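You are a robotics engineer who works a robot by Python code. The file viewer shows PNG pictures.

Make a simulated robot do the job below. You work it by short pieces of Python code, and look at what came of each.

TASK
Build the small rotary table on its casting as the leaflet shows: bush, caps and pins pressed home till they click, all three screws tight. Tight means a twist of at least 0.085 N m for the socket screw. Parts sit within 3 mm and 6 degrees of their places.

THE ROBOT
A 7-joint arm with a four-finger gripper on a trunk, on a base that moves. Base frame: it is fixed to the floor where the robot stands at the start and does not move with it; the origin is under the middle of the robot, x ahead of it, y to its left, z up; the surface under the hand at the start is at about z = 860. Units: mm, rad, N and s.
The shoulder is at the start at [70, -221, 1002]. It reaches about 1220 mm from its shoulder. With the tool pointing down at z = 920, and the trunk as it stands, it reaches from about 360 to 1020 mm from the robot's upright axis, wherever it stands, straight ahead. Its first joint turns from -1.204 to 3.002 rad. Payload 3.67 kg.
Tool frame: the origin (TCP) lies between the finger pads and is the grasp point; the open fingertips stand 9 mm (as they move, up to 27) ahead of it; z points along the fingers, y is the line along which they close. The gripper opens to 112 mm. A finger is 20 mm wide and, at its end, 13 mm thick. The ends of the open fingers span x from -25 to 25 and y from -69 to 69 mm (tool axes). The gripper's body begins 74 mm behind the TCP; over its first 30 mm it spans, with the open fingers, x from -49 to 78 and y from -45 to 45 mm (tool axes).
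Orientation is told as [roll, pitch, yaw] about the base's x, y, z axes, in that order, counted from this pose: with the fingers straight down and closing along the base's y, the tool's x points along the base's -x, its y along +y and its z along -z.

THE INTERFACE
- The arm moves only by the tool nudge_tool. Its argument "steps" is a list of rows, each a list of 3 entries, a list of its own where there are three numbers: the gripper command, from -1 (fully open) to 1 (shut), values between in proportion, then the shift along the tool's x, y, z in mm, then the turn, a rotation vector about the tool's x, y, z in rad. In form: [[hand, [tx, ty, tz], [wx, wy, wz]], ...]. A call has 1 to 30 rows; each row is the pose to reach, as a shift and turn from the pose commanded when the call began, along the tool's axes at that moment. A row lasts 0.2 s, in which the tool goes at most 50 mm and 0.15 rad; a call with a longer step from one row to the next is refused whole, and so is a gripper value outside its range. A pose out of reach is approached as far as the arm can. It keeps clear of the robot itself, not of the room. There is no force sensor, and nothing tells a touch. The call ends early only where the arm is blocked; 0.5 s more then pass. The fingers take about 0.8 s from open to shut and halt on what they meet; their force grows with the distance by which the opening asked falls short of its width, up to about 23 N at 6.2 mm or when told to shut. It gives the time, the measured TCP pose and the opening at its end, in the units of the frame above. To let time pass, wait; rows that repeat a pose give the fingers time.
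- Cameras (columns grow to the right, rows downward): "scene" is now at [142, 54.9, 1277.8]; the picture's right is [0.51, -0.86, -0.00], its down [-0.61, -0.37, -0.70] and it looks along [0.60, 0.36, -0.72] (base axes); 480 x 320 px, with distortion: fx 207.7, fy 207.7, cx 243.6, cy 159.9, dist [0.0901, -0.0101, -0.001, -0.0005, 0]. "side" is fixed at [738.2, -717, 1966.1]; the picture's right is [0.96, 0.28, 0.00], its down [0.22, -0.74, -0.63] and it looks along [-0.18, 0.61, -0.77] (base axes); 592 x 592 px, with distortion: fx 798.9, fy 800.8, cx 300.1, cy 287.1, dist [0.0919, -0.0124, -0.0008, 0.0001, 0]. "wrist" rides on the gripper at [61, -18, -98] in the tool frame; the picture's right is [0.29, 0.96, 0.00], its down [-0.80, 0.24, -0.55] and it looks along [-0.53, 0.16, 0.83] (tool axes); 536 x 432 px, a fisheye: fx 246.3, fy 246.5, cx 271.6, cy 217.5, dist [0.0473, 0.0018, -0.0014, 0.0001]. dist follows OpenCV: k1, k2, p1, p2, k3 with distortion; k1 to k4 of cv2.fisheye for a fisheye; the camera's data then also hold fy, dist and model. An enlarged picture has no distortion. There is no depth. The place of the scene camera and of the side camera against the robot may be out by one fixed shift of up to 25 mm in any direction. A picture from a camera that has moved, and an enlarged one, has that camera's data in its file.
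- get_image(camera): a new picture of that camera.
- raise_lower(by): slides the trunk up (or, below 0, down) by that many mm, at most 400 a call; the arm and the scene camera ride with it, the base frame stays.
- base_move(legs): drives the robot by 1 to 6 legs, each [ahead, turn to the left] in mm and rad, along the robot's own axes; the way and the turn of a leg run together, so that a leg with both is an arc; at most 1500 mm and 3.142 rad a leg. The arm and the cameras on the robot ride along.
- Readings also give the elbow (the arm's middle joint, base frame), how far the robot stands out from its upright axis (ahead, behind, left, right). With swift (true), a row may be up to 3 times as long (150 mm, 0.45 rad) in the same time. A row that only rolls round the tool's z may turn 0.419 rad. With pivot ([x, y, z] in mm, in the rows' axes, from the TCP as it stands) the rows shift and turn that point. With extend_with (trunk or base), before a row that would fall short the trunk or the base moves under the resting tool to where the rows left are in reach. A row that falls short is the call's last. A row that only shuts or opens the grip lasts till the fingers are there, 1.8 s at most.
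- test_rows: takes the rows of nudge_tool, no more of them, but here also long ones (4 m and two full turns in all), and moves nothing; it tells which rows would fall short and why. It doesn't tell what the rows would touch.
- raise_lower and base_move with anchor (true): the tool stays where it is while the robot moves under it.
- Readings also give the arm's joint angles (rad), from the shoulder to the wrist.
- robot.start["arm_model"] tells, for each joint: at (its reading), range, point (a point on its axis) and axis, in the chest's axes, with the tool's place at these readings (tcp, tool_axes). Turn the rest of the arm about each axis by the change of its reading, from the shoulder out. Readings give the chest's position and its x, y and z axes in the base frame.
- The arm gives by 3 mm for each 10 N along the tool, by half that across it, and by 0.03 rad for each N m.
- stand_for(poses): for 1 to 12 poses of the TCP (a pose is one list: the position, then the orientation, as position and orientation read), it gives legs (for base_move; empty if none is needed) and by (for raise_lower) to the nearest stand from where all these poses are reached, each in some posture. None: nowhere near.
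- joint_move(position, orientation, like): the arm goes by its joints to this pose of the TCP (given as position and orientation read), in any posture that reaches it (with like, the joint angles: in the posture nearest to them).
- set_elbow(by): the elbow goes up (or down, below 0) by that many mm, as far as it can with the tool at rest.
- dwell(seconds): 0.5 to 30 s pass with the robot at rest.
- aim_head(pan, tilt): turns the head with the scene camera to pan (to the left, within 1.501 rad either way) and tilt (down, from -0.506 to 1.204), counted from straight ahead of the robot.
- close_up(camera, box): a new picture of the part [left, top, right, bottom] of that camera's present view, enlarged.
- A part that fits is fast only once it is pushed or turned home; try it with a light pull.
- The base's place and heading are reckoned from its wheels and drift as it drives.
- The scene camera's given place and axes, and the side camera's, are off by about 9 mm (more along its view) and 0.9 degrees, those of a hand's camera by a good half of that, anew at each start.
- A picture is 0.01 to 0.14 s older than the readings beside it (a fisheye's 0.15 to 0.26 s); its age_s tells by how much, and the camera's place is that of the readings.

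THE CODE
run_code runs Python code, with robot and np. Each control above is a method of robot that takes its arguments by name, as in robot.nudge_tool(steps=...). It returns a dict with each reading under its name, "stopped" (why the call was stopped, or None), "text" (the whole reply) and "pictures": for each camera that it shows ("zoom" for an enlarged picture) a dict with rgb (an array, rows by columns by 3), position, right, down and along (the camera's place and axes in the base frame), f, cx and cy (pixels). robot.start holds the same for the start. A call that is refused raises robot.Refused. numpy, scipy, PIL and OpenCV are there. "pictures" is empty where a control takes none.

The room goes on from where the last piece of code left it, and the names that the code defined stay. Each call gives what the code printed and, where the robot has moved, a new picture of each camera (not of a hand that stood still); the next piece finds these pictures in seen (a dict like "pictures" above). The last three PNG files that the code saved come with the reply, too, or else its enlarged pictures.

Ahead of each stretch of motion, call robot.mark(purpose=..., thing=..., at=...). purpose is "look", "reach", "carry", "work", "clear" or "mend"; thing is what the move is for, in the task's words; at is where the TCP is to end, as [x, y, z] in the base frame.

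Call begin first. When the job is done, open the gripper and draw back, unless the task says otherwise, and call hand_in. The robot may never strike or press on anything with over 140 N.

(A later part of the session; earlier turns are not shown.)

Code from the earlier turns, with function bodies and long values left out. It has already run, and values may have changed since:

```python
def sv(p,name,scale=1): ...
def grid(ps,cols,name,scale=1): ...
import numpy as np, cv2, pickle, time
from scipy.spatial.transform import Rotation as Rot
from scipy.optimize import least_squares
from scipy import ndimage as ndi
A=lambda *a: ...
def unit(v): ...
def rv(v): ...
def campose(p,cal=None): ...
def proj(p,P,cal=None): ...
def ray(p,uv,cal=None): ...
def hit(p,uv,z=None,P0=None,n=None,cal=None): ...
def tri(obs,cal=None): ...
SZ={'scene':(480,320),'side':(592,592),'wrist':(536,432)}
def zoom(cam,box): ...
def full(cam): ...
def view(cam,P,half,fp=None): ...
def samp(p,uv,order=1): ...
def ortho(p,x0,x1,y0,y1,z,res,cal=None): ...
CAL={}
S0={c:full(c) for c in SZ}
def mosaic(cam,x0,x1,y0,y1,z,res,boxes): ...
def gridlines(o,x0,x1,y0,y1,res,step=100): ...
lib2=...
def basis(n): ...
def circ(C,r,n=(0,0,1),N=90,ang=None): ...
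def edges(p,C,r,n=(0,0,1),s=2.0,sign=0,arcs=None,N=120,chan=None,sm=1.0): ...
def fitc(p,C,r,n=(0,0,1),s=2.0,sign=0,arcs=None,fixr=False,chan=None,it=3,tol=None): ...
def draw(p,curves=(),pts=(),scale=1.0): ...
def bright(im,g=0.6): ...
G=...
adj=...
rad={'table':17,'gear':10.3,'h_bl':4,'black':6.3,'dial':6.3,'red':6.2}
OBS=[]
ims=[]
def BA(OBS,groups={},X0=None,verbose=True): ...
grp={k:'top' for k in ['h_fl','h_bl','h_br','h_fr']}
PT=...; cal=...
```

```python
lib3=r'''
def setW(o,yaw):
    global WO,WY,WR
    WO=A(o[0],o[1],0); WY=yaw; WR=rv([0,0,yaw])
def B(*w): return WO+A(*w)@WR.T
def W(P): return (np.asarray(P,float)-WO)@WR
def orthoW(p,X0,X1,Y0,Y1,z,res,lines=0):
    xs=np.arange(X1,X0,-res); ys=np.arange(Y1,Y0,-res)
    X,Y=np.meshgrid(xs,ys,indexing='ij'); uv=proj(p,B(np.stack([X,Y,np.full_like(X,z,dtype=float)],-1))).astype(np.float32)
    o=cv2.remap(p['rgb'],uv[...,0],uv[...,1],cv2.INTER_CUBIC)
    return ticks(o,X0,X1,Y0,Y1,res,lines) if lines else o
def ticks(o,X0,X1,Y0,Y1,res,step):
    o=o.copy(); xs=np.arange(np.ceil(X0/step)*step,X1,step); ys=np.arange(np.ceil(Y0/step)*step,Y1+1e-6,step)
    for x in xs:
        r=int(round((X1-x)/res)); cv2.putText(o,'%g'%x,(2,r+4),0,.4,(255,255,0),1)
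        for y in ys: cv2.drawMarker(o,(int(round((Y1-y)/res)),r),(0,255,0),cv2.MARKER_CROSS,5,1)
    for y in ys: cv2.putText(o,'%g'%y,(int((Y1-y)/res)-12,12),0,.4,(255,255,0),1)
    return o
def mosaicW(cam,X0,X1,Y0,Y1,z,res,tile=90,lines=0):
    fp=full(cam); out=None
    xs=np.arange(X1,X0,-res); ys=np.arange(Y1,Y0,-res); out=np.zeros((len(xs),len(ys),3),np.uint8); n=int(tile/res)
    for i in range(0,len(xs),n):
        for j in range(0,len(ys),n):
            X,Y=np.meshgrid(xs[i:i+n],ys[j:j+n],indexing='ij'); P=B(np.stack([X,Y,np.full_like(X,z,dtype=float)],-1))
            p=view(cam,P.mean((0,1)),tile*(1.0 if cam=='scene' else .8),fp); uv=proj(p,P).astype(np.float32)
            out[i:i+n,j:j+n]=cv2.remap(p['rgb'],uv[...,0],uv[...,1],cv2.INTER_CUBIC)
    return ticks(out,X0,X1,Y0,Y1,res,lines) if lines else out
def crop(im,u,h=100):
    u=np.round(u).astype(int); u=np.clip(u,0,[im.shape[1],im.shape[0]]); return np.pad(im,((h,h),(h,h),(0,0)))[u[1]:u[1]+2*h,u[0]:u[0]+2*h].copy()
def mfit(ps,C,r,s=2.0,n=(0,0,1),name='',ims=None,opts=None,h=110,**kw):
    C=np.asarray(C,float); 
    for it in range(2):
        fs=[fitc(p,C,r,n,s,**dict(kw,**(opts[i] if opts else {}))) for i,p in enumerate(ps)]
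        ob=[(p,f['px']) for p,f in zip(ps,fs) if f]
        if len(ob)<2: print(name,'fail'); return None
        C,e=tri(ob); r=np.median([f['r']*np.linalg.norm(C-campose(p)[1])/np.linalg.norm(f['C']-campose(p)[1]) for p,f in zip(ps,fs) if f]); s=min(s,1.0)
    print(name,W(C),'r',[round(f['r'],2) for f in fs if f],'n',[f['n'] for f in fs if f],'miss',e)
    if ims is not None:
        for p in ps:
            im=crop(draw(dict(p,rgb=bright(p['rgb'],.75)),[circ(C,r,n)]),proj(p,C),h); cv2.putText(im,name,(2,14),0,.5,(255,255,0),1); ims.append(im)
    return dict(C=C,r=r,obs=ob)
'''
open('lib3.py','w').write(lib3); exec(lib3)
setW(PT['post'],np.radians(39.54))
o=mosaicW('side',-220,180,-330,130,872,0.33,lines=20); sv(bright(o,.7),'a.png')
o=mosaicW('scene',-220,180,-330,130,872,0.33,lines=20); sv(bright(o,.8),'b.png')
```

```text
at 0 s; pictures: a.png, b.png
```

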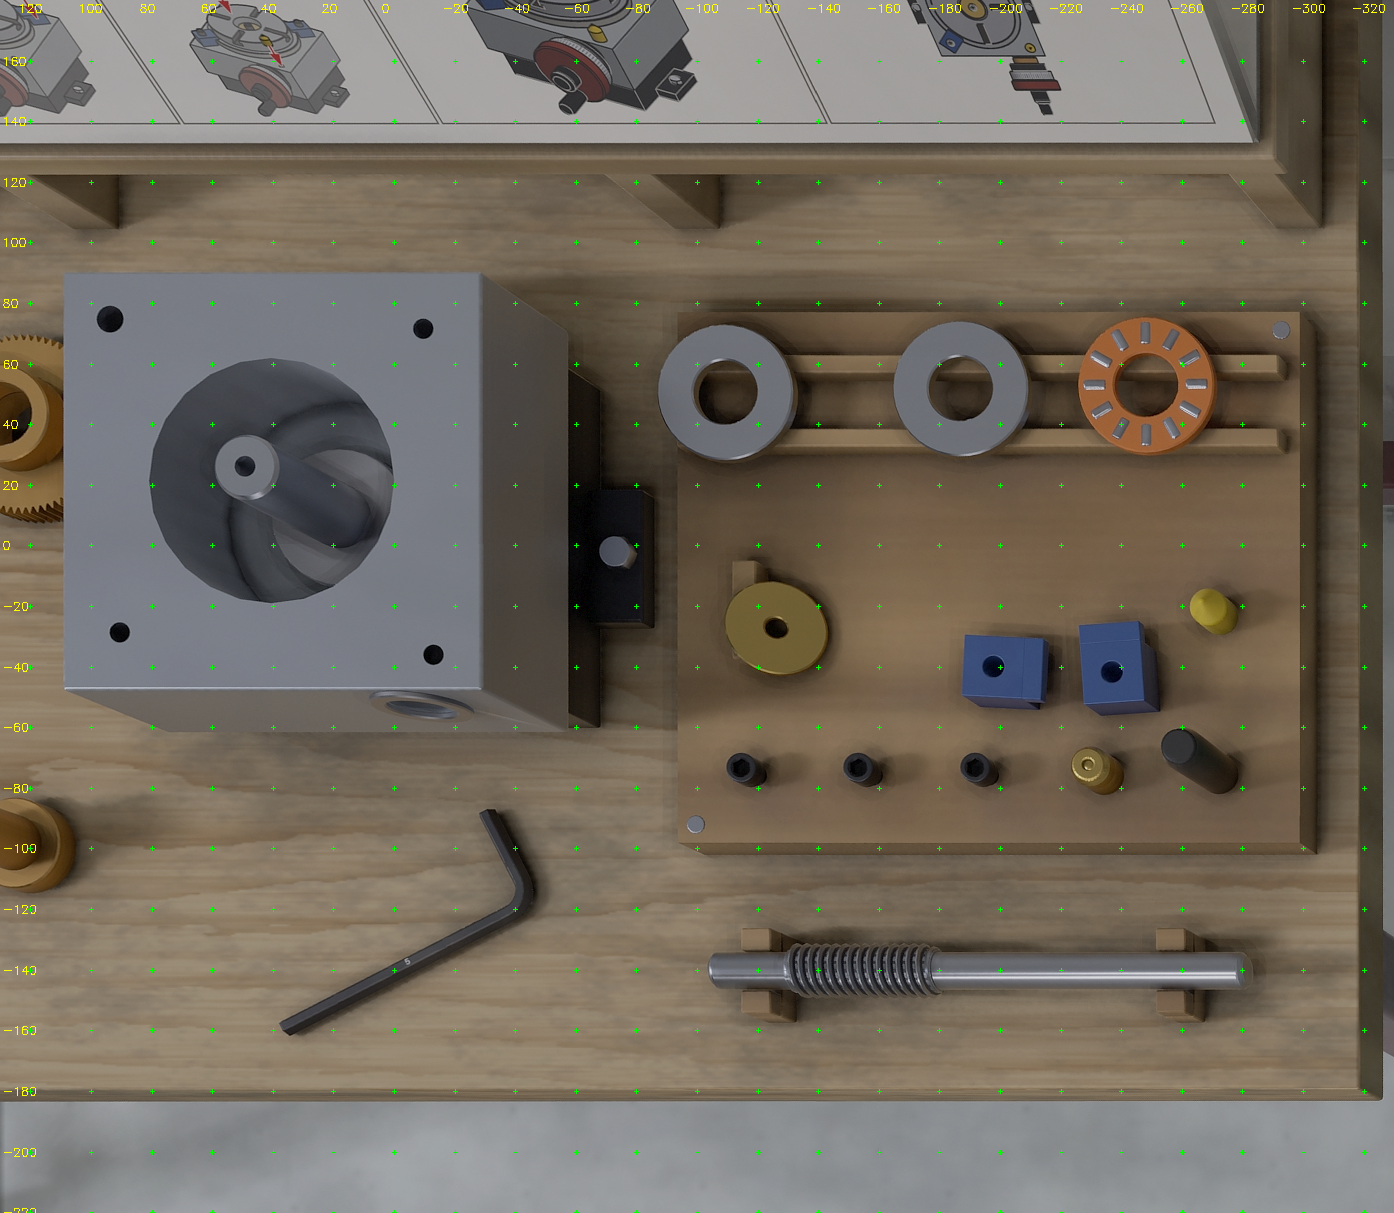

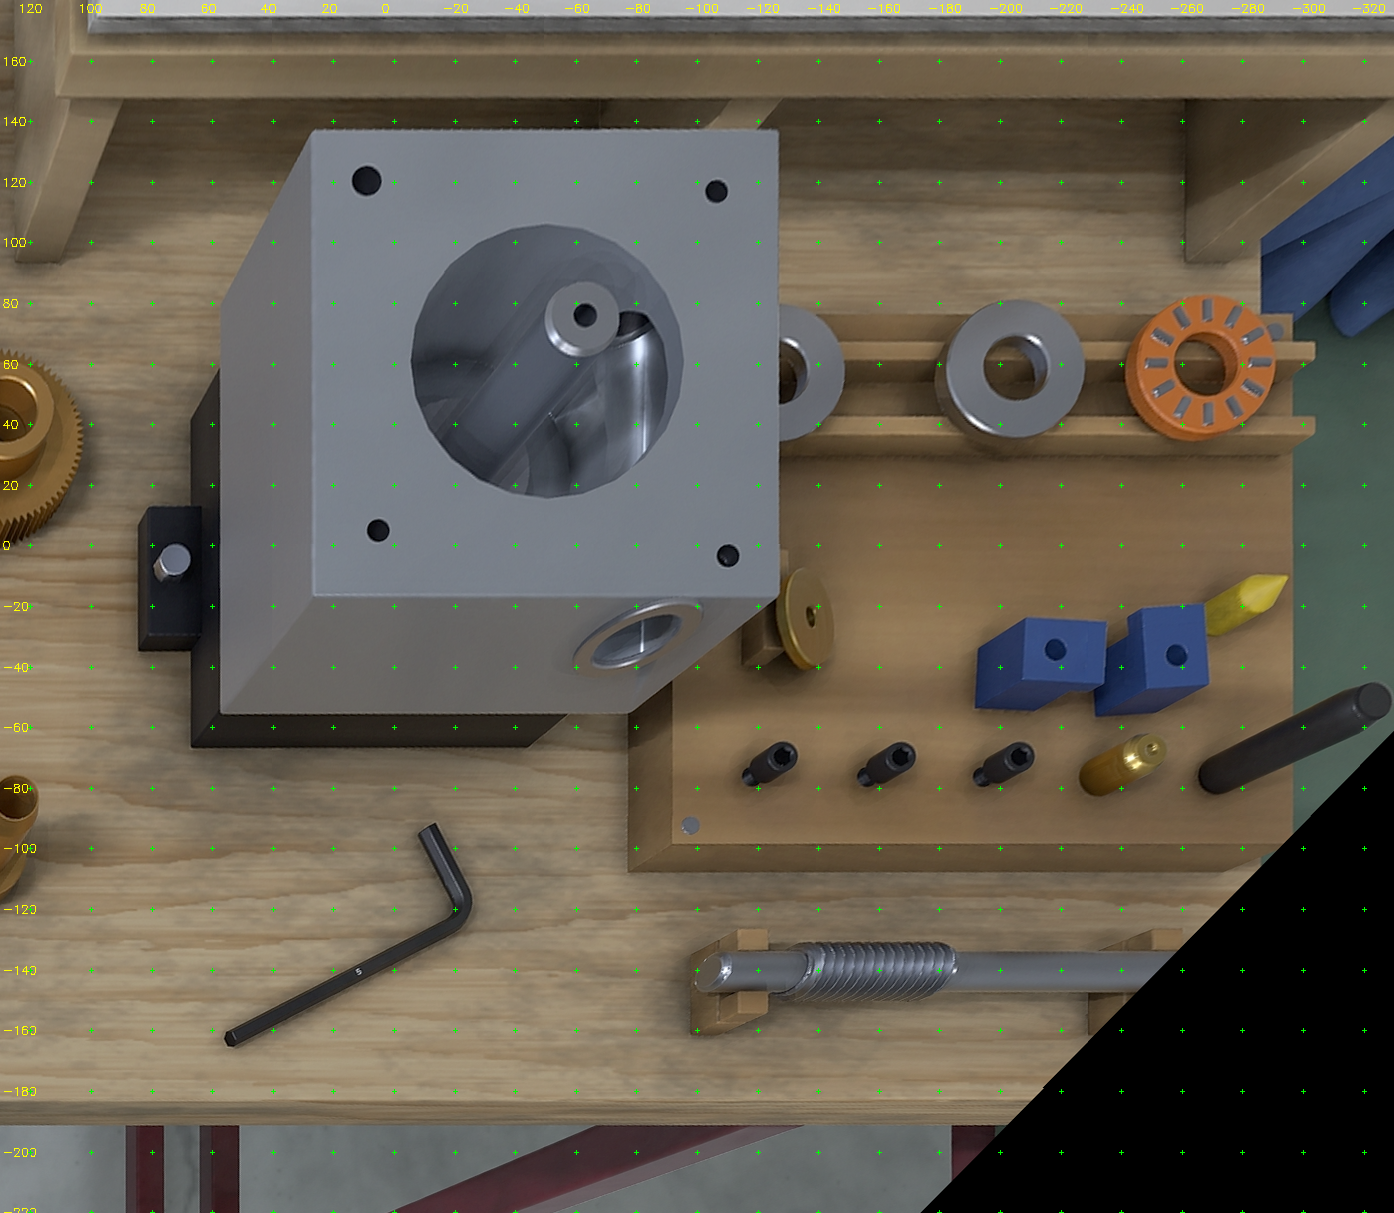

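```python
def two(sd,sc,z=872):
    a=proj(S0['side'],B(sd[0],sd[1],z)); b=proj(S0['scene'],B(sc[0],sc[1],z))
    return tri([(S0['side'],a),(S0['scene'],b)])
def px2W(u,v): return (180-v*.33,130-u*.33)
pairs={'riv1':((695,824),(690,826)),'riv2':((1281,330),(1274,331)),'wash2':((960,387),(1018,367)),'bear':((1146,384),(1207,361)),'gold':((776,628),(812,616)),
's1':((740,767),(785,755)),'s2':((857,767),(903,755)),'s3':((974,767),(1021,755)),'oil':((1088,764),(1152,749)),'handle':((1177,745),(1372,701)),'ptr':((1200,598),(1287,577)),
'cl1':((993,666),(1055,649)),'cl2':((1111,672),(1177,654)),'key5':((407,961),(358,971)),'bore':((421,707),(637,636)),'castFL':((65,688),(313,595)),'castBR':((481,272),(778,130)),'castBotFL':((165,731),(221,713)),'railend':((1277,355),(1314,342))}
for k,(a,b) in pairs.items():
    P,e=two(px2W(*a),px2W(*b)); PT.setdefault(k,P); print(k,W(P),e)
# leaflet corners
for k,a,b in [('lf_BL',(376,237),(277,120)),('lf_BR',(507,437),(429,104)),('lf_16',(388,215),(283,95))]:
    P,e=tri([(S0['side'],a),(S0['scene'],b)]); print(k,W(P),e)
```

```text
riv1 [-91.75 -98.79 870.9 ] [0.12, 0.12]
riv2 [  71.81 -292.17  870.76] [0.2, 0.2]
wash2 [  47.8  -192.13  883.06] [0.15, 0.15]
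bear [  49.23 -252.66  883.  ] [0.27, 0.27]
gold [ -29.46 -129.95  879.42] [0.15, 0.15]
s1 [ -75.64 -119.22  881.32] [0.05, 0.05]
s2 [ -75.56 -157.41  881.15] [0.08, 0.08]
s3 [ -75.49 -195.61  881.  ] [0.11, 0.11]
oil [ -75.34 -234.14  883.72] [0.03, 0.03]
handle [ -75.28 -271.86  904.76] [0.14, 0.14]
ptr [ -22.74 -272.28  887.22] [0.4, 0.4]
cl1 [ -43.34 -203.11  883.7 ] [0.03, 0.03]
cl2 [ -45.29 -241.72  883.99] [0.13, 0.13]
key5 [-134.4     3.52  859.88] [0.09, 0.09]
bore [-66.41 -37.87 917.62] [0.35, 0.35]
castFL [-64.69  64.79 930.55] [0.05, 0.05]
castBR [ 65.16 -65.18 930.76] [0.02, 0.02]
castBotFL [-65.48  65.24 886.27] [0.15, 0.15]
railend [  60.3  -293.84  878.48] [0.06, 0.06]
lf_BL [112.54 120.59 922.17] [1.24, 1.24]
lf_BR [ 110.63 -301.59  922.61] [1.34, 1.34]
lf_16 [124.99 108.77 985.49] [2.91, 2.91]
at 0 s; pictures: none, as the robot has not moved
```

```python
lib4=r'''
R0=np.diag([-1.,1,-1])
def rpy2R(o): return Rot.from_euler('xyz',o).as_matrix()@R0
def R2rpy(R): return Rot.from_matrix(R@R0.T).as_euler('xyz')
def Rt(yaw=0,tilt=0,roll=0):
    "tool axes: yaw (deg, from the casting's X), tilt>0 turns the fingers from down to ahead, roll about the fingers"
    return WR@rv([0,0,np.radians(yaw)])@rv([0,-np.radians(tilt),0])@R0@rv([0,0,np.radians(roll)])
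def logR(R): return Rot.from_matrix(R).as_rotvec()
def gcmd(op): return float(np.clip(1-2*op/112.,-1,1))
def rows_for(seq):
    return [[float(g),[float(v) for v in CMD['R'].T@(P-CMD['P'])],[float(v) for v in logR(CMD['R'].T@R)]] for P,R,g in seq]
def plan(way,v=40,w=0.13,ease=True,start=None,rnd=0):
    "way: list of (P,R,grip) (None keeps); rows along it, corners rounded by rnd mm"
    P,R,g=start or (CMD['P'],CMD['R'],CMD['g']); K=[(P,R,g)]
    for q in way:
        q=list(q)+[None]*(3-len(q)); K.append(tuple(K[-1][i] if q[i] is None else q[i] for i in range(3)))
    D=[K[0]]
    for a,b in zip(K,K[1:]):
        dr=logR(a[1].T@b[1]); n=max(int(np.ceil(max(np.linalg.norm(b[0]-a[0])/1.0,np.linalg.norm(dr)/0.004,abs(b[2]-a[2])/0.02))),1)
        for s in np.arange(1,n+1)/n: D.append((a[0]+s*(b[0]-a[0]),a[1]@rv(s*dr),a[2]+s*(b[2]-a[2])))
    Ps=np.array([d[0] for d in D])
    if rnd and len(Ps)>5:
        n=len(Ps); Q=Ps.copy(); cs=np.vstack([np.zeros(3),np.cumsum(Ps,0)])
        for i in range(n):
            h=int(min(rnd,i,n-1-i)); Q[i]=(cs[i+h+1]-cs[i-h])/(2*h+1)
        Ps=Q
    c=np.r_[0,np.cumsum([max(np.linalg.norm(Ps[i+1]-Ps[i])/v,np.linalg.norm(logR(D[i][1].T@D[i+1][1]))/w,abs(D[i+1][2]-D[i][2])/0.5,1e-9) for i in range(len(D)-1)])]
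    T=c[-1]
    if ease and T>1.5:
        n=int(np.ceil(T+1.2)); sp=np.ones(n); sp[0]=.5; sp[-1]=.3
        if n>4: sp[-2]=.75
        while sp.sum()<T: sp=np.insert(sp,1,1.)
    else: sp=np.ones(max(int(np.ceil(T-1e-6)),1))
    out=[]
    for s in np.cumsum(sp)/sp.sum()*T:
        i=min(max(np.searchsorted(c,s)-1,0),len(D)-2); f=np.clip((s-c[i])/(c[i+1]-c[i]),0,1)
        out.append((Ps[i]+f*(Ps[i+1]-Ps[i]),D[i][1]@rv(f*logR(D[i][1].T@D[i+1][1])),D[i][2]+f*(D[i+1][2]-D[i][2])))
    out[-1]=K[-1]
    return out
def test(way,**k):
    K=[];P,R,g=CMD['P'],CMD['R'],CMD['g']
    for q in way: K.append((q[0],q[1],g))
    return robot.test_rows(steps=rows_for(K))['text']
AM=robot.start['arm_model']
def FK(q,chest=None):
    R=np.eye(3); t=np.zeros(3); pts=[]; ax=[]
    for i in range(7):
        p=A(AM['point'][i]); a=unit(AM['axis'][i]); pts.append(R@p+t); ax.append(R@a)
        Ri=rv(a*(q[i]-AM['at'][i])); t=t+R@(p-Ri@p); R=R@Ri
    c=A(chest if chest is not None else LAST['chest position'])
    return R@A(AM['tcp'])+t+c,R@A(AM['tool_axes']).T,np.array(pts)+c,np.array(ax)
def IK(P,R,q0,chest=None,wq=0.3):
    lo,hi=A(AM['range']).T; q0=np.clip(q0,lo+.02,hi-.02)
    def f(q): p,r,_,_=FK(q,chest); return np.r_[p-P,300*logR(r.T@R),wq*(q-q0)]
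    o=least_squares(f,q0,bounds=(lo+.01,hi-.01)); return o.x,np.linalg.norm(o.fun[:6])
'''
open('lib4.py','w').write(lib4); exec(lib4)
LAST=robot.start
CMD=dict(P=S0['wrist']['position']-R0@A(61,-18,-98),R=R0.copy(),g=-1.0)
print(W(CMD['P']),'robot',W(A(0,0,0)),'shoulder',W(A(70,-221,1002)))
T={'washer':(B(48,-114,900),Rt(-90)),'bearing':(B(48,-252,900),Rt(-90)),'shaft':(B(-140,-225,890),Rt(90)),'shaft2':(B(-140,-225,890),Rt(-90)),'ins':(B(-220,-38,940),Rt(0)),
'disc far':(B(-180,-38,917),Rt(0,90)),'disc near':(B(-95,-38,917),Rt(0,90)),'disc 60':(B(-180,-38,917),Rt(0,60)),'handle':(B(-190,-38,900),Rt(0,90)),'cap':(A(108,700,890),Rt(45)),'bush45':(B(-170,-38,930),Rt(0,-40)),'red':(A(355,142,880),Rt(0))}
for k,(P,R) in T.items():
    q,e=IK(P,R,A(LAST['joint angles'])); print('##',k,q,round(e,1)); print(test([(P,R)]))
```

```text
[  31.32  203.19 1212.8 ] robot [-491.02  329.92    0.  ] shoulder [-577.73  114.92 1002.  ]
## washer [ 2.63 -0.16  0.31  1.81 -0.03 -0.8   1.24] 0.0
every row is in reach
## bearing [ 2.5  -0.    0.22  1.64 -0.17 -0.88  1.17] 0.0
every row is in reach
## shaft [ 2.49  0.7   0.66  2.09 -1.06 -1.11 -1.31] 0.0
every row is in reach
## shaft2 [ 2.74  0.07  0.09  2.09 -0.16 -0.66  1.06] 0.0
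every row is in reach
## ins [ 2.87  0.45  0.58  2.43 -0.72 -0.86  0.35] 0.0
every row is in reach
## disc far [ 2.3  -0.17 -0.21  2.5  -0.91  2.    0.01] 117.3
would fall short: row 1 (row 1: joint 1, 4 at its end (1 is at the shoulder); short by 199.0 mm and 0.768 rad; the last pose is in reach with the trunk moved by 250.0 mm; with extend_with the robot looks for a place from which the rows are in reach)
## disc near [ 2.43 -0.39 -0.06  2.5  -0.53  1.87  0.24] 64.1
would fall short: row 1 (row 1: joint 4 at its end (1 is at the shoulder); short by 152.0 mm and 0.628 rad; the last pose is in reach with the trunk moved by 150.0 mm; with extend_with the robot looks for a place from which the rows are in reach)
## disc 60 [ 2.54  0.95  0.66  2.5   0.99  0.38 -1.99] 107.8
would fall short: row 1 (row 1: joint 1, 4 at its end (1 is at the shoulder); short by 147.0 mm and 0.419 rad; the last pose is in reach with the trunk moved by -300.0 mm; with extend_with the robot looks for a place from which the rows are in reach)
## handle [ 2.24 -0.08 -0.19  2.5  -0.98  2.   -0.11] 116.5
would fall short: row 1 (row 1: joint 1, 4 at its end (1 is at the shoulder); short by 213.0 mm and 0.785 rad; the last pose is in reach with the trunk moved by 250.0 mm; with extend_with the robot looks for a place from which the rows are in reach)
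## cap [ 2.54 -0.39  1.57  1.78 -0.73 -0.7   0.49] 252.1
would fall short: row 1 (row 1: the arm would meet the robot's body; short by 352.0 mm and 0.768 rad; no clear posture reaches the last pose from here; with extend_with the robot looks for a place from which the rows are in reach)
## bush45 [ 2.54  0.17  0.66  2.06 -0.48 -1.47  0.24] 0.0
every row is in reach
## red [ 2.79 -0.1   0.97  2.31 -0.42 -0.6   0.62] 0.0
every row is in reach
at 0 s; pictures: scene, wrist, side
```

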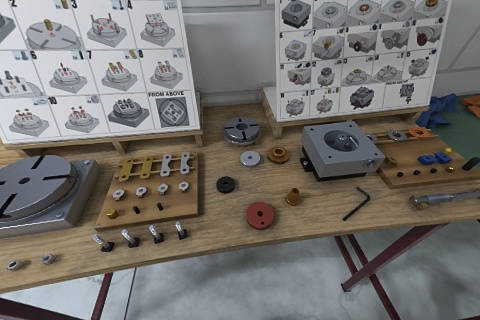

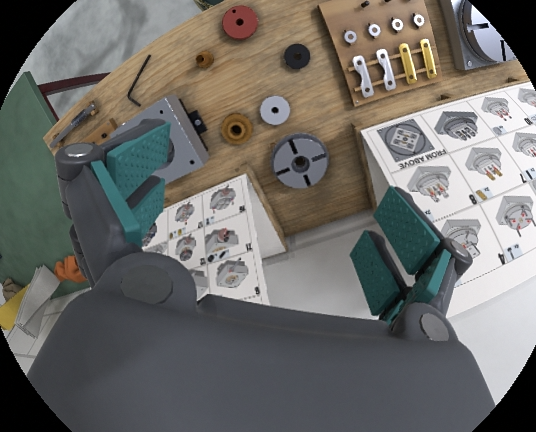

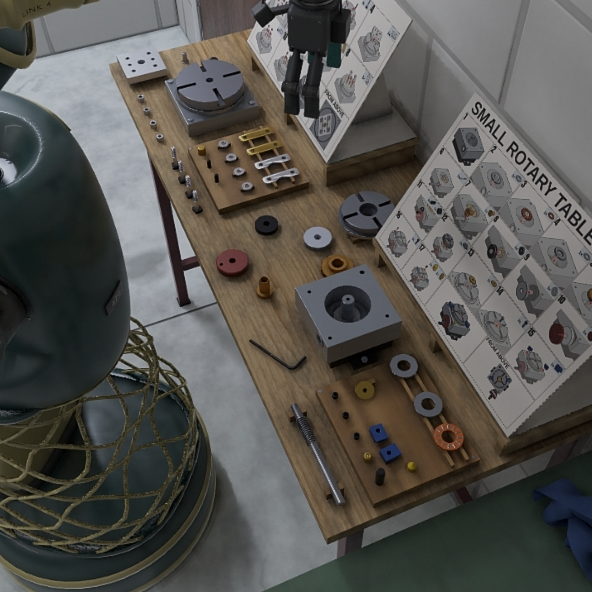

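```python
def T2B(p,P=None,R=None): return (CMD['P'] if P is None else P)+np.asarray(p,float)@(CMD['R'] if R is None else R).T
def padlines(op,zt,L=35):
    out=[]
    for sy in(-1,1):
        for x0,x1 in((5,25),(-25,-5)):
            c=A([[x0,sy*op/2,zt-L],[x0,sy*op/2,zt],[x1,sy*op/2,zt],[x1,sy*op/2,zt-L]])
            out.append(np.concatenate([np.linspace(c[i],c[i+1],60) for i in range(3)]))
    return out
pl=[T2B(c) for c in padlines(112,9)]
ims=[]
for c,P,h in [('wrist',T2B([5,-56,-5]),40),('wrist',T2B([5,56,-5]),40),('side',T2B([0,0,-10]),55),('side',T2B([0,0,-80]),150)]:
    p=view(c,P,h); ims.append(draw(dict(p,rgb=bright(p['rgb'],.7)),pl,scale=1.4))
grid(ims,2,'a.png')
```

```text
at 0 s; pictures: a.png
```

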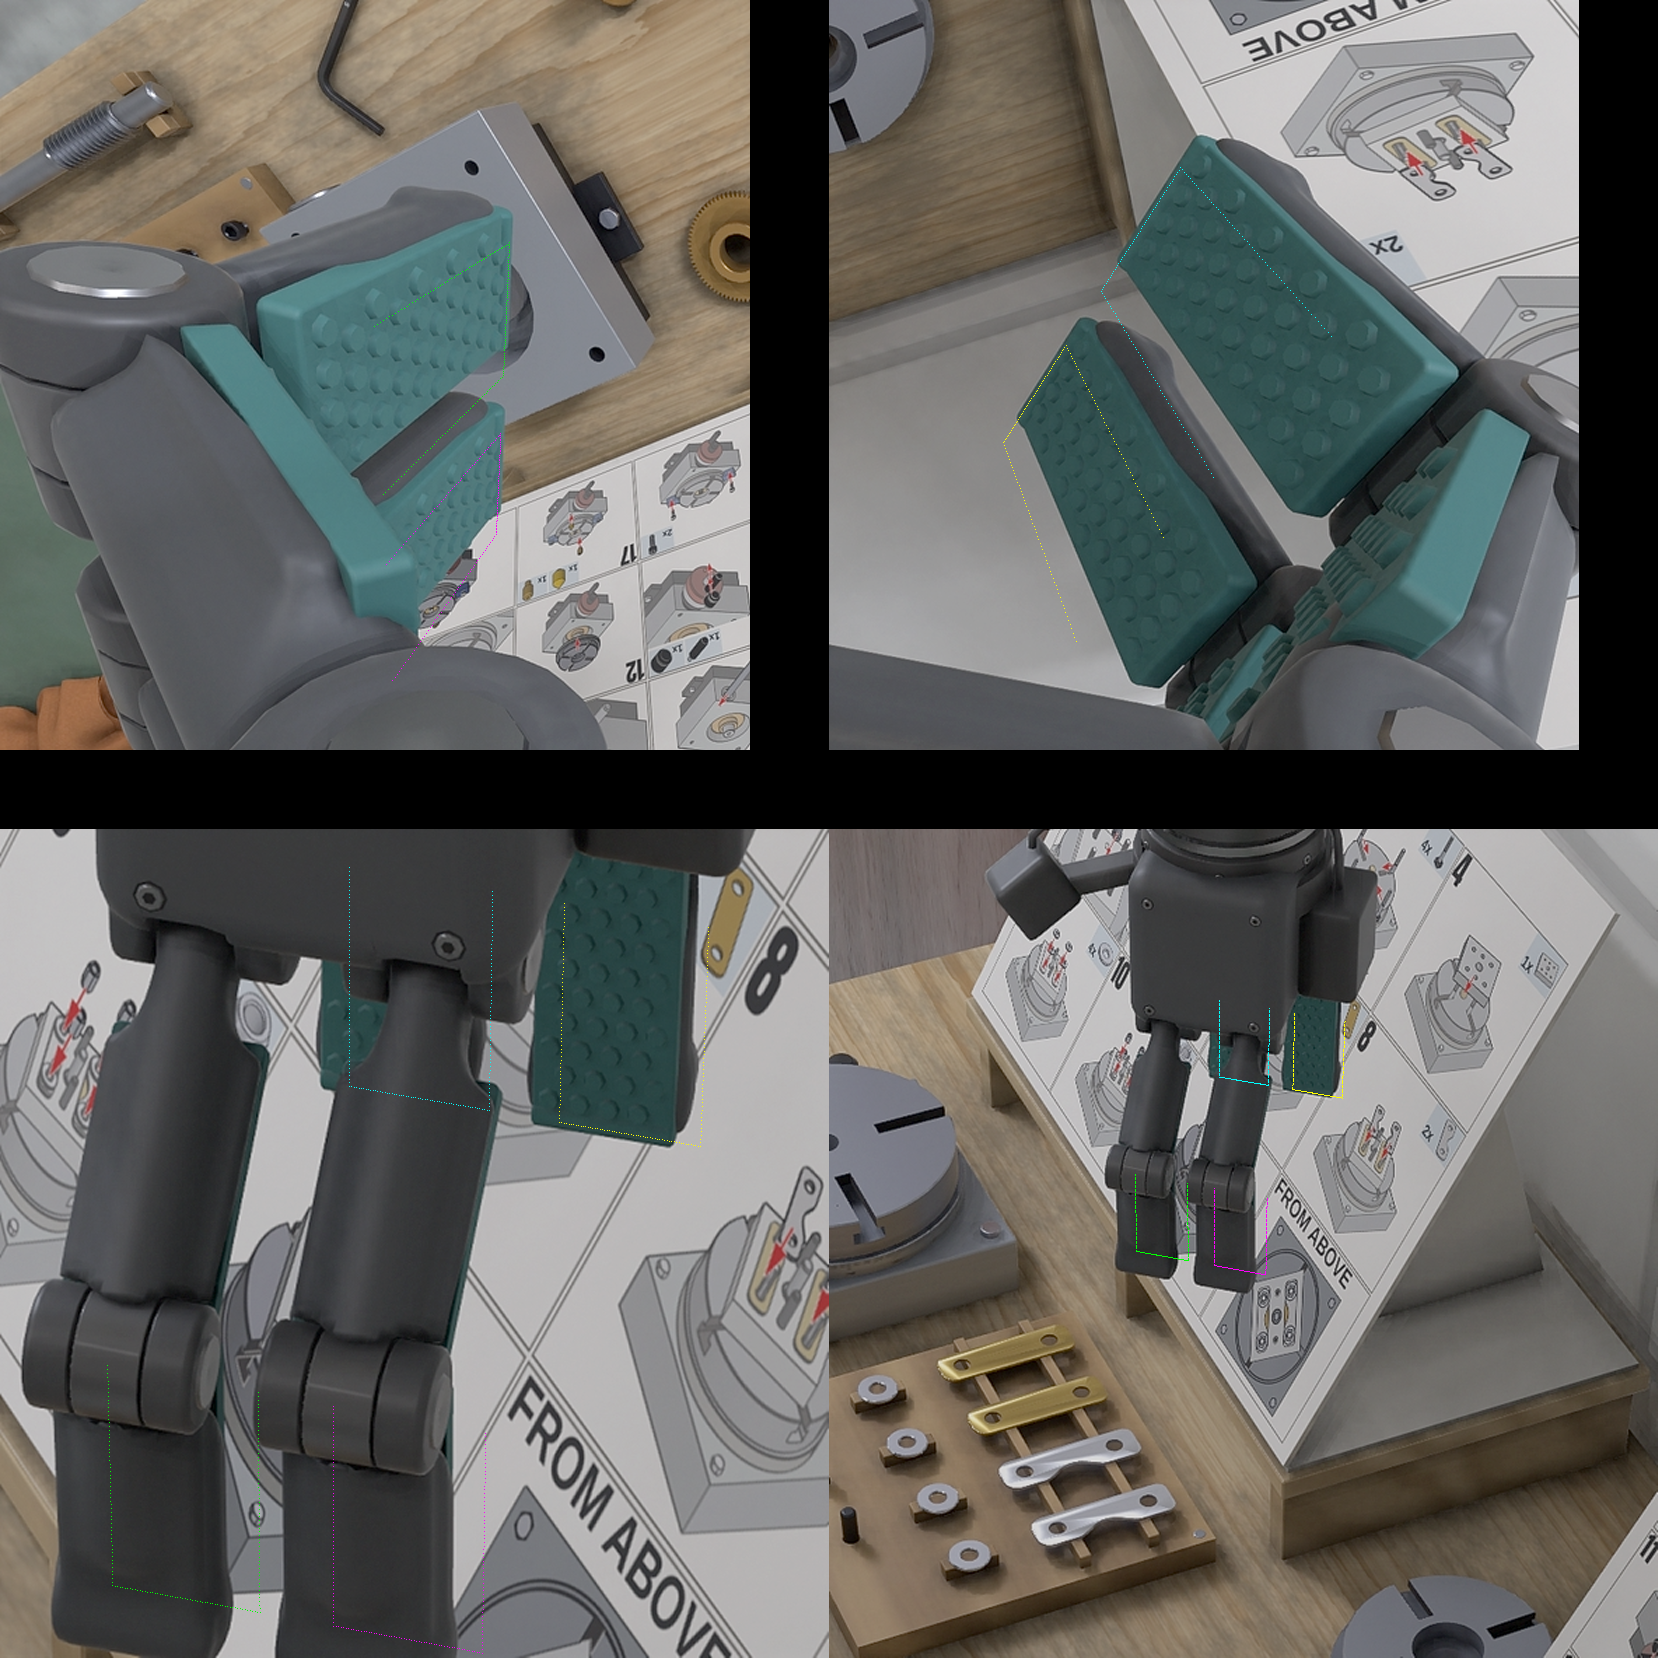

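```python
pw1=view('wrist',T2B([5,-56,-5]),40); pw2=view('wrist',T2B([5,56,-5]),40); ps1=view('side',T2B([0,0,-10]),55)
U=lambda u,v,ou=0,ov=0,s=1.4: A((u-ou+.5)/s-.5,(v-ov+.5)/s-.5)
KN=[]  # known points (base frame), picture, pixel, sigma px
for x,uv in zip((25,5,-5,-25),[(511,210),(508,348),(504,405),(501,511)]): KN.append((T2B([x,-56,9]),pw1,U(*uv),2.5))
for x,uv in zip((25,5,-5,-25),[(1196,135),(1118,263),(1081,317),(1016,419)]): KN.append((T2B([x,56,9]),pw2,U(*uv,829),2.5))
for x,uv in zip((25,-5,-25),[(319,1086),(532,1123),(677,1147)]): KN.append((T2B([x,56,9]),ps1,U(*uv,0,829),2.5))
def BA(OBS,groups={},KN=[],verbose=True,dist=[]):
    cnt={}
    for o in OBS: cnt[o[0]]=cnt.get(o[0],0)+1
    names=sorted(n for n in cnt if cnt[n]>=2)
    obs=[o for o in OBS if o[0] in names]; idx={n:i for i,n in enumerate(names)}
    X=np.array([tri([(o[1],o[2]) for o in obs if o[0]==n])[0] for n in names])
    cams=list(SZ); gs=sorted({g for n,g in groups.items() if n in idx})
    sig={'wrist':[.006]*3+[3]*3,'scene':[.012]*3+[15]*3,'side':[.012]*3+[15]*3}
    x0=np.r_[np.concatenate([CAL.get(c,np.zeros(6)) for c in cams]),[np.mean([X[idx[n],2] for n in names if groups.get(n)==g]) for g in gs],X.ravel()]
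    def un(x): return {c:x[6*i:6*i+6] for i,c in enumerate(cams)},dict(zip(gs,x[18:18+len(gs)])),x[18+len(gs):].reshape(-1,3)
    pre=[]
    for o in obs:
        R,t=campose(o[1],{}); d=np.linalg.norm(X[idx[o[0]]]-t); sg=np.hypot(0.3/o[1]['f'],0.06/d)
        pre.append((R,t,(o[2]-[o[1]['cx'],o[1]['cy']])/o[1]['f'],sg,cams.index(o[1]['cam']),idx[o[0]],d))
    Rs,ts,xy,sg,ci,pi,dd=[np.array(z) for z in zip(*pre)]
    def res(x):
        cal,gz,X=un(x); c=x[:18].reshape(3,6); dR=rv(c[:,:3])
        q=np.einsum('ni,nij->nj',X[pi]-ts,Rs)-c[ci,3:]; q=np.einsum('ni,nij->nj',q,dR[ci])
        r=[((q[:,:2]/q[:,2:]-xy)/sg[:,None]).ravel()]
        for P,p,uv,s in KN: r.append((proj(p,P,cal)-uv)/s)
        for c in cams: r.append(cal[c]/sig[c])
        r.append([(X[idx[n],2]-gz[g])/0.05 for n,g in groups.items() if n in idx])
        return np.concatenate(r)
    o=least_squares(res,x0,loss='soft_l1',x_scale='jac'); cal,gz,X=un(o.x)
    e=np.linalg.norm(o.fun[:2*len(obs)].reshape(-1,2),axis=1)*sg*dd
    if verbose:
        sd=np.sqrt(np.diag(np.linalg.inv(o.jac.T@o.jac)))
        for i,c in enumerate(cams): print(c,np.degrees(cal[c][:3]),cal[c][3:],'+-',np.degrees(sd[6*i:6*i+3]),sd[6*i+3:6*i+6])
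        print(gz,'rms mm',np.sqrt(np.mean(e**2)).round(3),'worst',[(obs[i][0],obs[i][1]['cam'],round(float(e[i]),2)) for i in np.argsort(-e)[:5]])
        if KN: print('known px',np.round([np.linalg.norm(proj(p,P,cal)-uv) for P,p,uv,s in KN],1))
    return cal,gz,dict(zip(names,X))
OBS=[o for o in OBS if o[0] not in('gear',) and (o[0],o[1]['cam']) not in [('dial','scene'),('dial','side')]]
ims=[]
for k in('riv1','riv2'):
    f=mfit([view(c,PT[k],40) for c in('side','scene')],PT[k],3,s=1.2,name=k,ims=ims); OBS+=[(k,*o) for o in f['obs']]; grp[k]='riv'
for k,r in(('cl1',3.4),('cl2',3.4)):
    f=mfit([view(c,PT[k],40) for c in('side','scene')],PT[k],r,s=1.2,name=k,ims=ims,sign=1); OBS+=[(k,*o) for o in f['obs']]; grp[k]='cl'
cal,gz,X=BA(OBS,grp,KN); CAL.update(cal); PT.update(X); setW(PT['post'],np.arctan2(*(PT['h_br']-PT['h_fl'])[1::-1])+np.pi/4); print(WO,np.degrees(WY))
for k,v in X.items(): print(k,W(v))
grid(ims,4,'a.png')
```

```text
riv1 [-91.76 -98.76 870.97] r [np.float64(2.77), np.float64(3.03)] n [114, 118] miss [0.03, 0.03]
riv2 [  71.58 -292.16  870.93] r [np.float64(2.8), np.float64(3.1)] n [99, 85] miss [0.03, 0.03]
cl1 [ -43.53 -203.08  883.79] r [np.float64(3.56), np.float64(3.41)] n [114, 116] miss [0.05, 0.05]
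cl2 [ -45.23 -241.76  883.79] r [np.float64(3.56), np.float64(3.37)] n [116, 111] miss [0.01, 0.01]
scene [-0.67 -0.19  0.05] [ 4.34  0.16 25.57] +- [0.05 0.13 0.13] [1.38 2.21 1.73]
side [-0.41 -0.49  0.18] [10.23  7.98 10.18] +- [0.07 0.12 0.14] [3.23 2.76 8.44]
wrist [ 0.01 -0.24  0.16] [-0.92  3.85  0.71] +- [0.12 0.18 0.15] [0.51 0.34 0.4 ]
{'cl': np.float64(888.2103431467817), 'riv': np.float64(875.4813302896678), 'top': np.float64(935.3152315345019)} rms mm 0.027 worst [('h_bl', 'scene', 0.05), ('cl2', 'side', 0.04), ('cl2', 'scene', 0.04), ('h_fr', 'scene', 0.04), ('h_fl', 'side', 0.04)]
known px [1.8 0.7 1.5 1.1 1.7 1.3 1.3 0.1 1.5 0.2 2.1]
[591.54  58.93   0.  ] 39.459032285395104
black [-34.6  275.33 869.65]
cl1 [ -43.2  -201.36  888.21]
cl2 [ -44.88 -239.71  888.21]
h_bl [ 49.92  49.98 935.31]
h_br [ 46.95 -46.98 935.32]
h_fl [-46.94  46.91 935.32]
h_fr [-53.97 -49.99 935.31]
post [  0.     0.   947.32]
red [-124.81  211.89  873.54]
riv1 [-91.   -97.91 875.48]
riv2 [  70.93 -289.72  875.48]
table [143.1  211.48 893.41]
at 0 s; pictures: a.png
```

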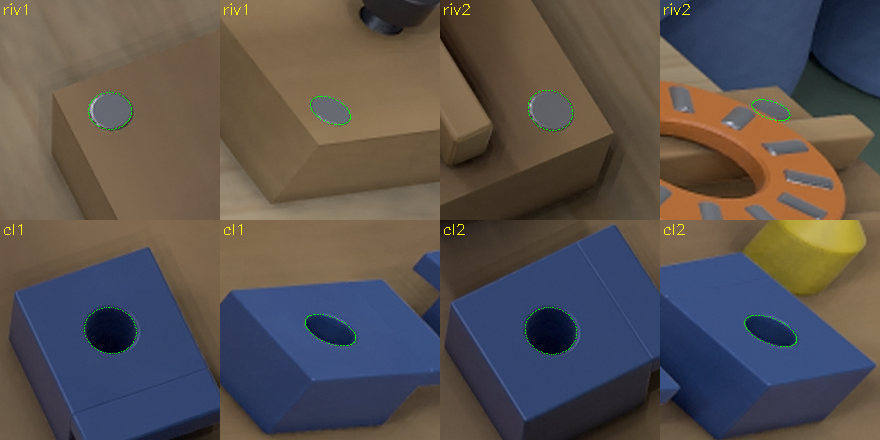

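```python
lib5=r'''
CAMOFF=A(61,-18,-98); LOG=[]
def state(pr=True,fp=None):
    fp=fp or full('wrist'); Rc,t=campose(fp,{}); R=Rc@RCT.T; P=t-R@CAMOFF
    ST.update(P=P,R=R,fp=fp)
    if pr: print('TCP W',W(P),'true-cmd W',(P-CMD['P'])@WR,'rot mrad',1000*logR(R@CMD['R'].T)@WR,'open',LAST['opening'],'q',A(LAST['joint angles']),'chest z',LAST['chest position'][2],'t',LAST['t'])
    return P,R
def send(seq,pr=True,**kw):
    global LAST
    for i in range(0,len(seq),30):
        s=seq[i:i+30]; r=robot.nudge_tool(steps=rows_for(s),**kw); LAST=r
        CMD.update(P=s[-1][0].copy(),R=s[-1][1].copy(),g=s[-1][2])
        if r['stopped'] or 'short' in r['text']: print('!!',r['stopped'],r['text']); break
    P,R=state(pr); LOG.append((LAST['t'],CMD['P'].copy(),CMD['R'].copy(),P,R,A(LAST['position']),A(LAST['orientation']),A(LAST['joint angles']),LAST['opening']))
    return r
def go(way,pr=True,**k): return send(plan(way,**k),pr)
def grip(g,pr=True): return send([(CMD['P'],CMD['R'],g)],pr)
def mark(purpose,thing,at): robot.mark(purpose=purpose,thing=thing,at=[round(float(v),1) for v in at])
def landmarks(names,cams=('wrist',),rad=None,add=True,ims=None,s=1.5):
    out={}
    for c in cams:
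        fp=full(c)
        for k in names:
            u=proj(fp,PT[k]); R,t=campose(fp)
            if (PT[k]-t)@R[:,2]<=0 or not(8<u[0]<SZ[c][0]-8 and 8<u[1]<SZ[c][1]-8): continue
            r=LMR[k]; p=view(c,PT[k],max(r*2.5,np.linalg.norm(PT[k]-t)*.15 if c=='wrist' else 40),fp)
            f=fitc(p,PT[k],r,s=s,sign=0 if k.startswith('riv') else 1)
            ok=f is not None and f['n']>=95 and abs(f['r']-r)<0.25
            print(' ',k,c,'ok' if ok else 'no',None if f is None else ((f['C']-PT[k])@WR,round(f['r'],2),f['n']))
            if ims is not None:
                im=crop(draw(p,[circ(PT[k],r)],[f['uv']] if f else []),proj(p,PT[k]),110); cv2.putText(im,k,(2,14),0,.5,(255,255,0),1); ims.append(im)
            if ok:
                out[k]=f
                if add: OBS.append((k,{a:b for a,b in p.items() if a!='rgb'},f['px']))
    return out
def recal(kn=True,moveW=True):
    cal,gz,X=BA(OBS,grp,KN if kn else []); CAL.update(cal); PT.update(X)
    if moveW: setW(PT['post'],np.arctan2(*(PT['h_br']-PT['h_fl'])[1::-1])+np.pi/4); print('W',WO,np.degrees(WY))
'''
open('lib5.py','w').write(lib5); exec(lib5)
RCT=R0.T@campose(S0['wrist'],{})[0]; ST={}
LMR={'h_fl':3.1,'h_bl':4.1,'h_br':3.1,'h_fr':3.1,'post':3.1,'riv1':2.9,'riv2':2.9,'cl1':3.4,'cl2':3.4,'red':6.2,'table':17.0}
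P=B(30,-25,1040); mark('reach','first thrust washer',B(48,-113,905))
r=go([(B(25,100,1150),Rt(-65),gcmd(85)),(P,Rt(-90),gcmd(58))],rnd=40)
print(r['text'], r['pictures'].keys())
```

```text
TCP W [  31.15  -23.08 1038.05] true-cmd W [ 1.15  1.92 -1.95] rot mrad [ 2.21  0.7  -3.08] open 57.9 q [ 2.71  0.08  0.67  1.8  -0.37 -1.07  1.67] chest z 1002.6 t 2.9
t: 2.9
position: [631.7, 60.9, 1037.4]
orientation: [-0.001, 0.001, -0.884]
opening: 57.9
joint angles: [2.709, 0.077, 0.67, 1.799, -0.367, -1.068, 1.67]
elbow: [312.2, -241.9, 1460.6]
joints allow a turn about the tool's z of: [1.571, -5.236]
trunk travel left (down, up): [-450.0, 390.0]
robot x, y, heading: [-0.9, 2.8, -0.004]
stands out: [699.0, 280.0, 300.0, 323.0]
chest position: [0.1, -0.2, 1002.6]
chest axes: [[1.0, 0.0, -0.0002], [0.0, 1.0, 0.0004], [0.0002, -0.0004, 1.0]]
head pan, tilt: [0.539, 0.799] dict_keys([])
at 3 s; pictures: scene, wrist, side
```

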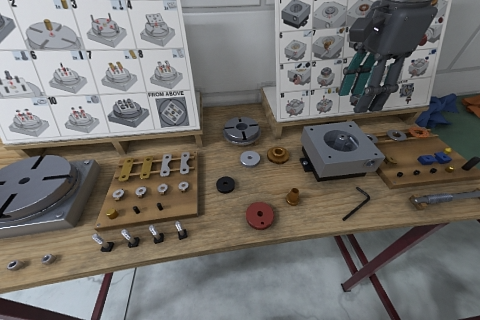

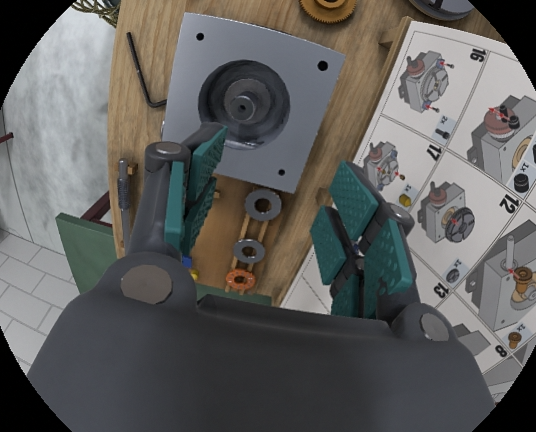

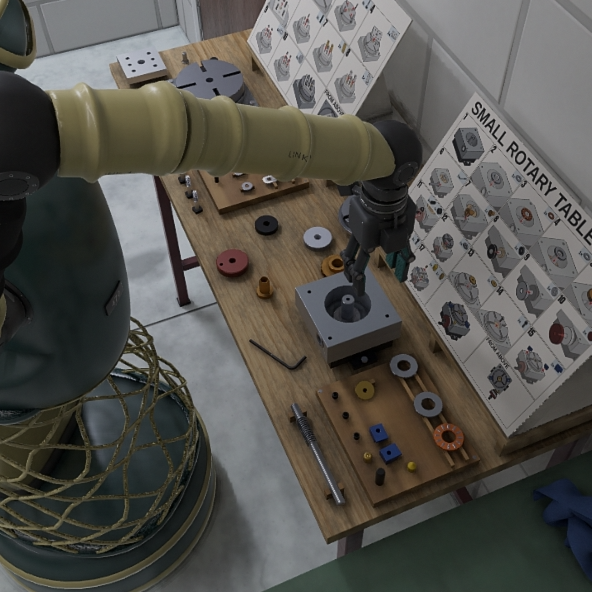

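```python
state(); ims=[]
landmarks(['h_fl','h_bl','h_br','post','riv2'],ims=ims,s=2.5,add=False)
landmarks(['h_fl','h_bl','h_fr','riv1','cl1'],cams=('scene','side'),ims=ims,add=False)
grid(ims,5,'a.png')
print(full('scene')['position'],full('scene')['along'],S0['scene']['along'])
```

```text
TCP W [  31.15  -23.08 1038.05] true-cmd W [ 1.15  1.92 -1.95] rot mrad [ 2.21  0.7  -3.08] open 57.9 q [ 2.71  0.08  0.67  1.8  -0.37 -1.07  1.67] chest z 1002.6 t 2.9
  h_fl wrist ok (array([-0.28,  0.79,  0.  ]), np.float64(3.14), 120)
  h_bl wrist ok (array([-0.61,  0.48,  0.  ]), np.float64(4.14), 120)
  h_br wrist ok (array([-0.97,  1.08,  0.  ]), np.float64(3.14), 120)
  post wrist no (array([-0.6,  0.8,  0. ]), np.float64(3.15), 71)
  riv2 wrist no (array([-0.09,  2.69,  0.  ]), np.float64(4.23), 57)
  h_fl scene ok (array([-0.03,  0.06,  0.  ]), np.float64(3.15), 120)
  h_bl scene ok (array([-0.07, -0.08,  0.  ]), np.float64(4.15), 120)
  h_fr scene ok (array([ 0.04, -0.06,  0.  ]), np.float64(3.16), 120)
  riv1 scene ok (array([ 0.11, -0.05,  0.  ]), np.float64(3.0), 119)
  cl1 scene ok (array([0.03, 0.04, 0.  ]), np.float64(3.4), 111)
  h_fl side ok (array([-0.  , -0.14,  0.  ]), np.float64(3.16), 120)
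  h_bl side no (array([-0.77,  0.32,  0.  ]), np.float64(4.99), 38)
  h_fr side ok (array([ 0.06, -0.11,  0.  ]), np.float64(3.15), 120)
  riv1 side ok (array([0.01, 0.  , 0.  ]), np.float64(2.74), 119)
  cl1 side ok (array([ 0.04, -0.01,  0.  ]), np.float64(3.54), 112)
[ 142.2   54.5 1277.8] [ 0.6   0.36 -0.72] [ 0.6   0.36 -0.72]
at 3 s; pictures: a.png
```

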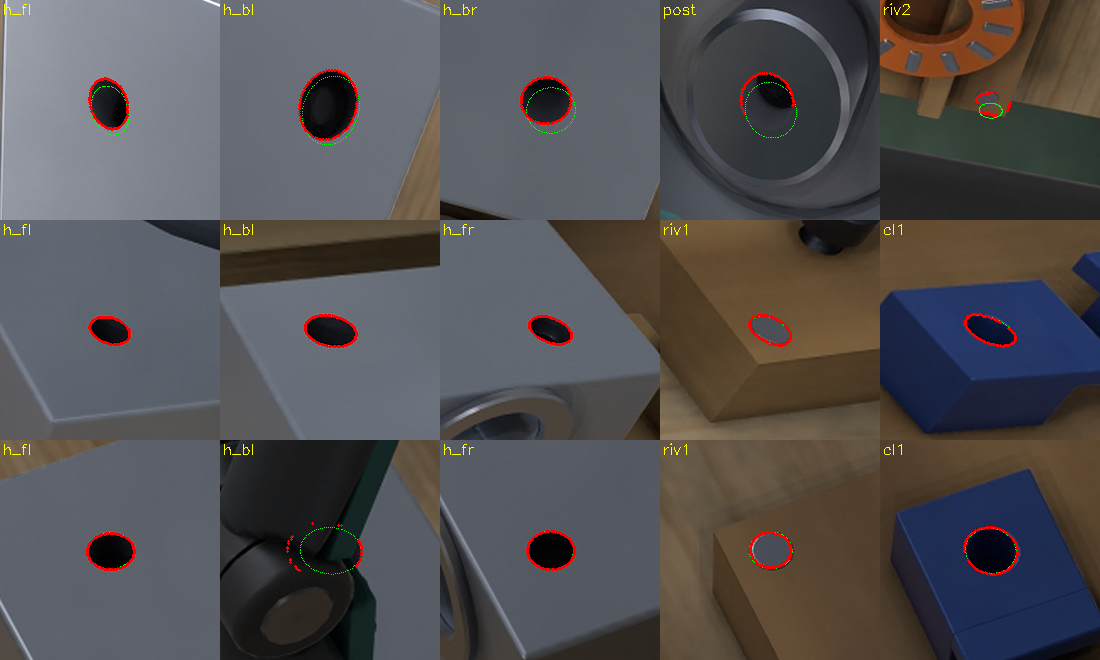

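```python
landmarks(['h_fl','h_bl','h_br'],s=2.5)
recal()
ims=[]
RING={}
for k,w in(('w1',(48,-113,887.5)),('w2',(47.5,-190.6,887.5)),('bear',(49,-250.5,887.5))):
    ps=[view(c,B(*w),40) for c in(('side','wrist') if k=='w1' else('side','scene','wrist'))]
    RING[k]=mfit(ps,B(*w),21.5,s=2.5,name=k,ims=ims,h=160)
grid(ims,4,'a.png')
def pads(zt,op=None,cams=('wrist','scene','side'),name='b.png',scale=1.3):
    op=op or LAST['opening']; P,R=state(False); pl=[T2B(c,P,R) for c in padlines(op,zt)]; ims=[]
    for c in cams:
        p=view(c,T2B([0,0,zt-12],P,R),op/2+25); ims.append(draw(dict(p,rgb=bright(p['rgb'],.7)),pl,scale=scale))
    grid(ims,len(cams),name)
pads(23)
```

```text
h_fl wrist ok (array([-0.28,  0.79,  0.  ]), np.float64(3.14), 120)
  h_bl wrist ok (array([-0.61,  0.48,  0.  ]), np.float64(4.14), 120)
  h_br wrist ok (array([-0.98,  1.08,  0.  ]), np.float64(3.14), 120)
scene [-0.66 -0.11  0.19] [ 2.12  1.19 25.5 ] +- [0.05 0.06 0.06] [0.6  0.59 0.4 ]
side [-0.34 -0.39  0.3 ] [7.42 9.66 8.82] +- [0.07 0.1  0.05] [2.1  1.55 1.49]
wrist [ 0.07 -0.08  0.39] [-1.3   3.89  0.94] +- [0.07 0.05 0.07] [0.25 0.29 0.31]
{'cl': np.float64(886.34144026614), 'riv': np.float64(873.6123738545166), 'top': np.float64(933.7059665615361)} rms mm 0.066 worst [('h_fl', 'wrist', 0.17), ('h_bl', 'side', 0.12), ('h_br', 'scene', 0.11), ('h_bl', 'wrist', 0.1), ('h_br', 'side', 0.08)]
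known px [0.7 1.7 2.7 2.5 2.1 1.4 0.7 0.5 2.1 0.5 2.3]
W [590.83  59.46   0.  ] 39.25529134877065
w1 [  46.64 -113.7   884.24] r [np.float64(21.92), np.float64(21.89)] n [89, 105] miss [0.08, 0.08]
w2 [  47.75 -190.26  884.81] r [np.float64(21.52), np.float64(22.09), np.float64(21.36)] n [119, 107, 86] miss [0.23, 0.45, 0.57]
bear [  48.89 -250.69  884.56] r [np.float64(22.01), np.float64(22.06), np.float64(21.74)] n [107, 104, 115] miss [0.28, 0.86, 1.01]
at 3 s; pictures: a.png
```

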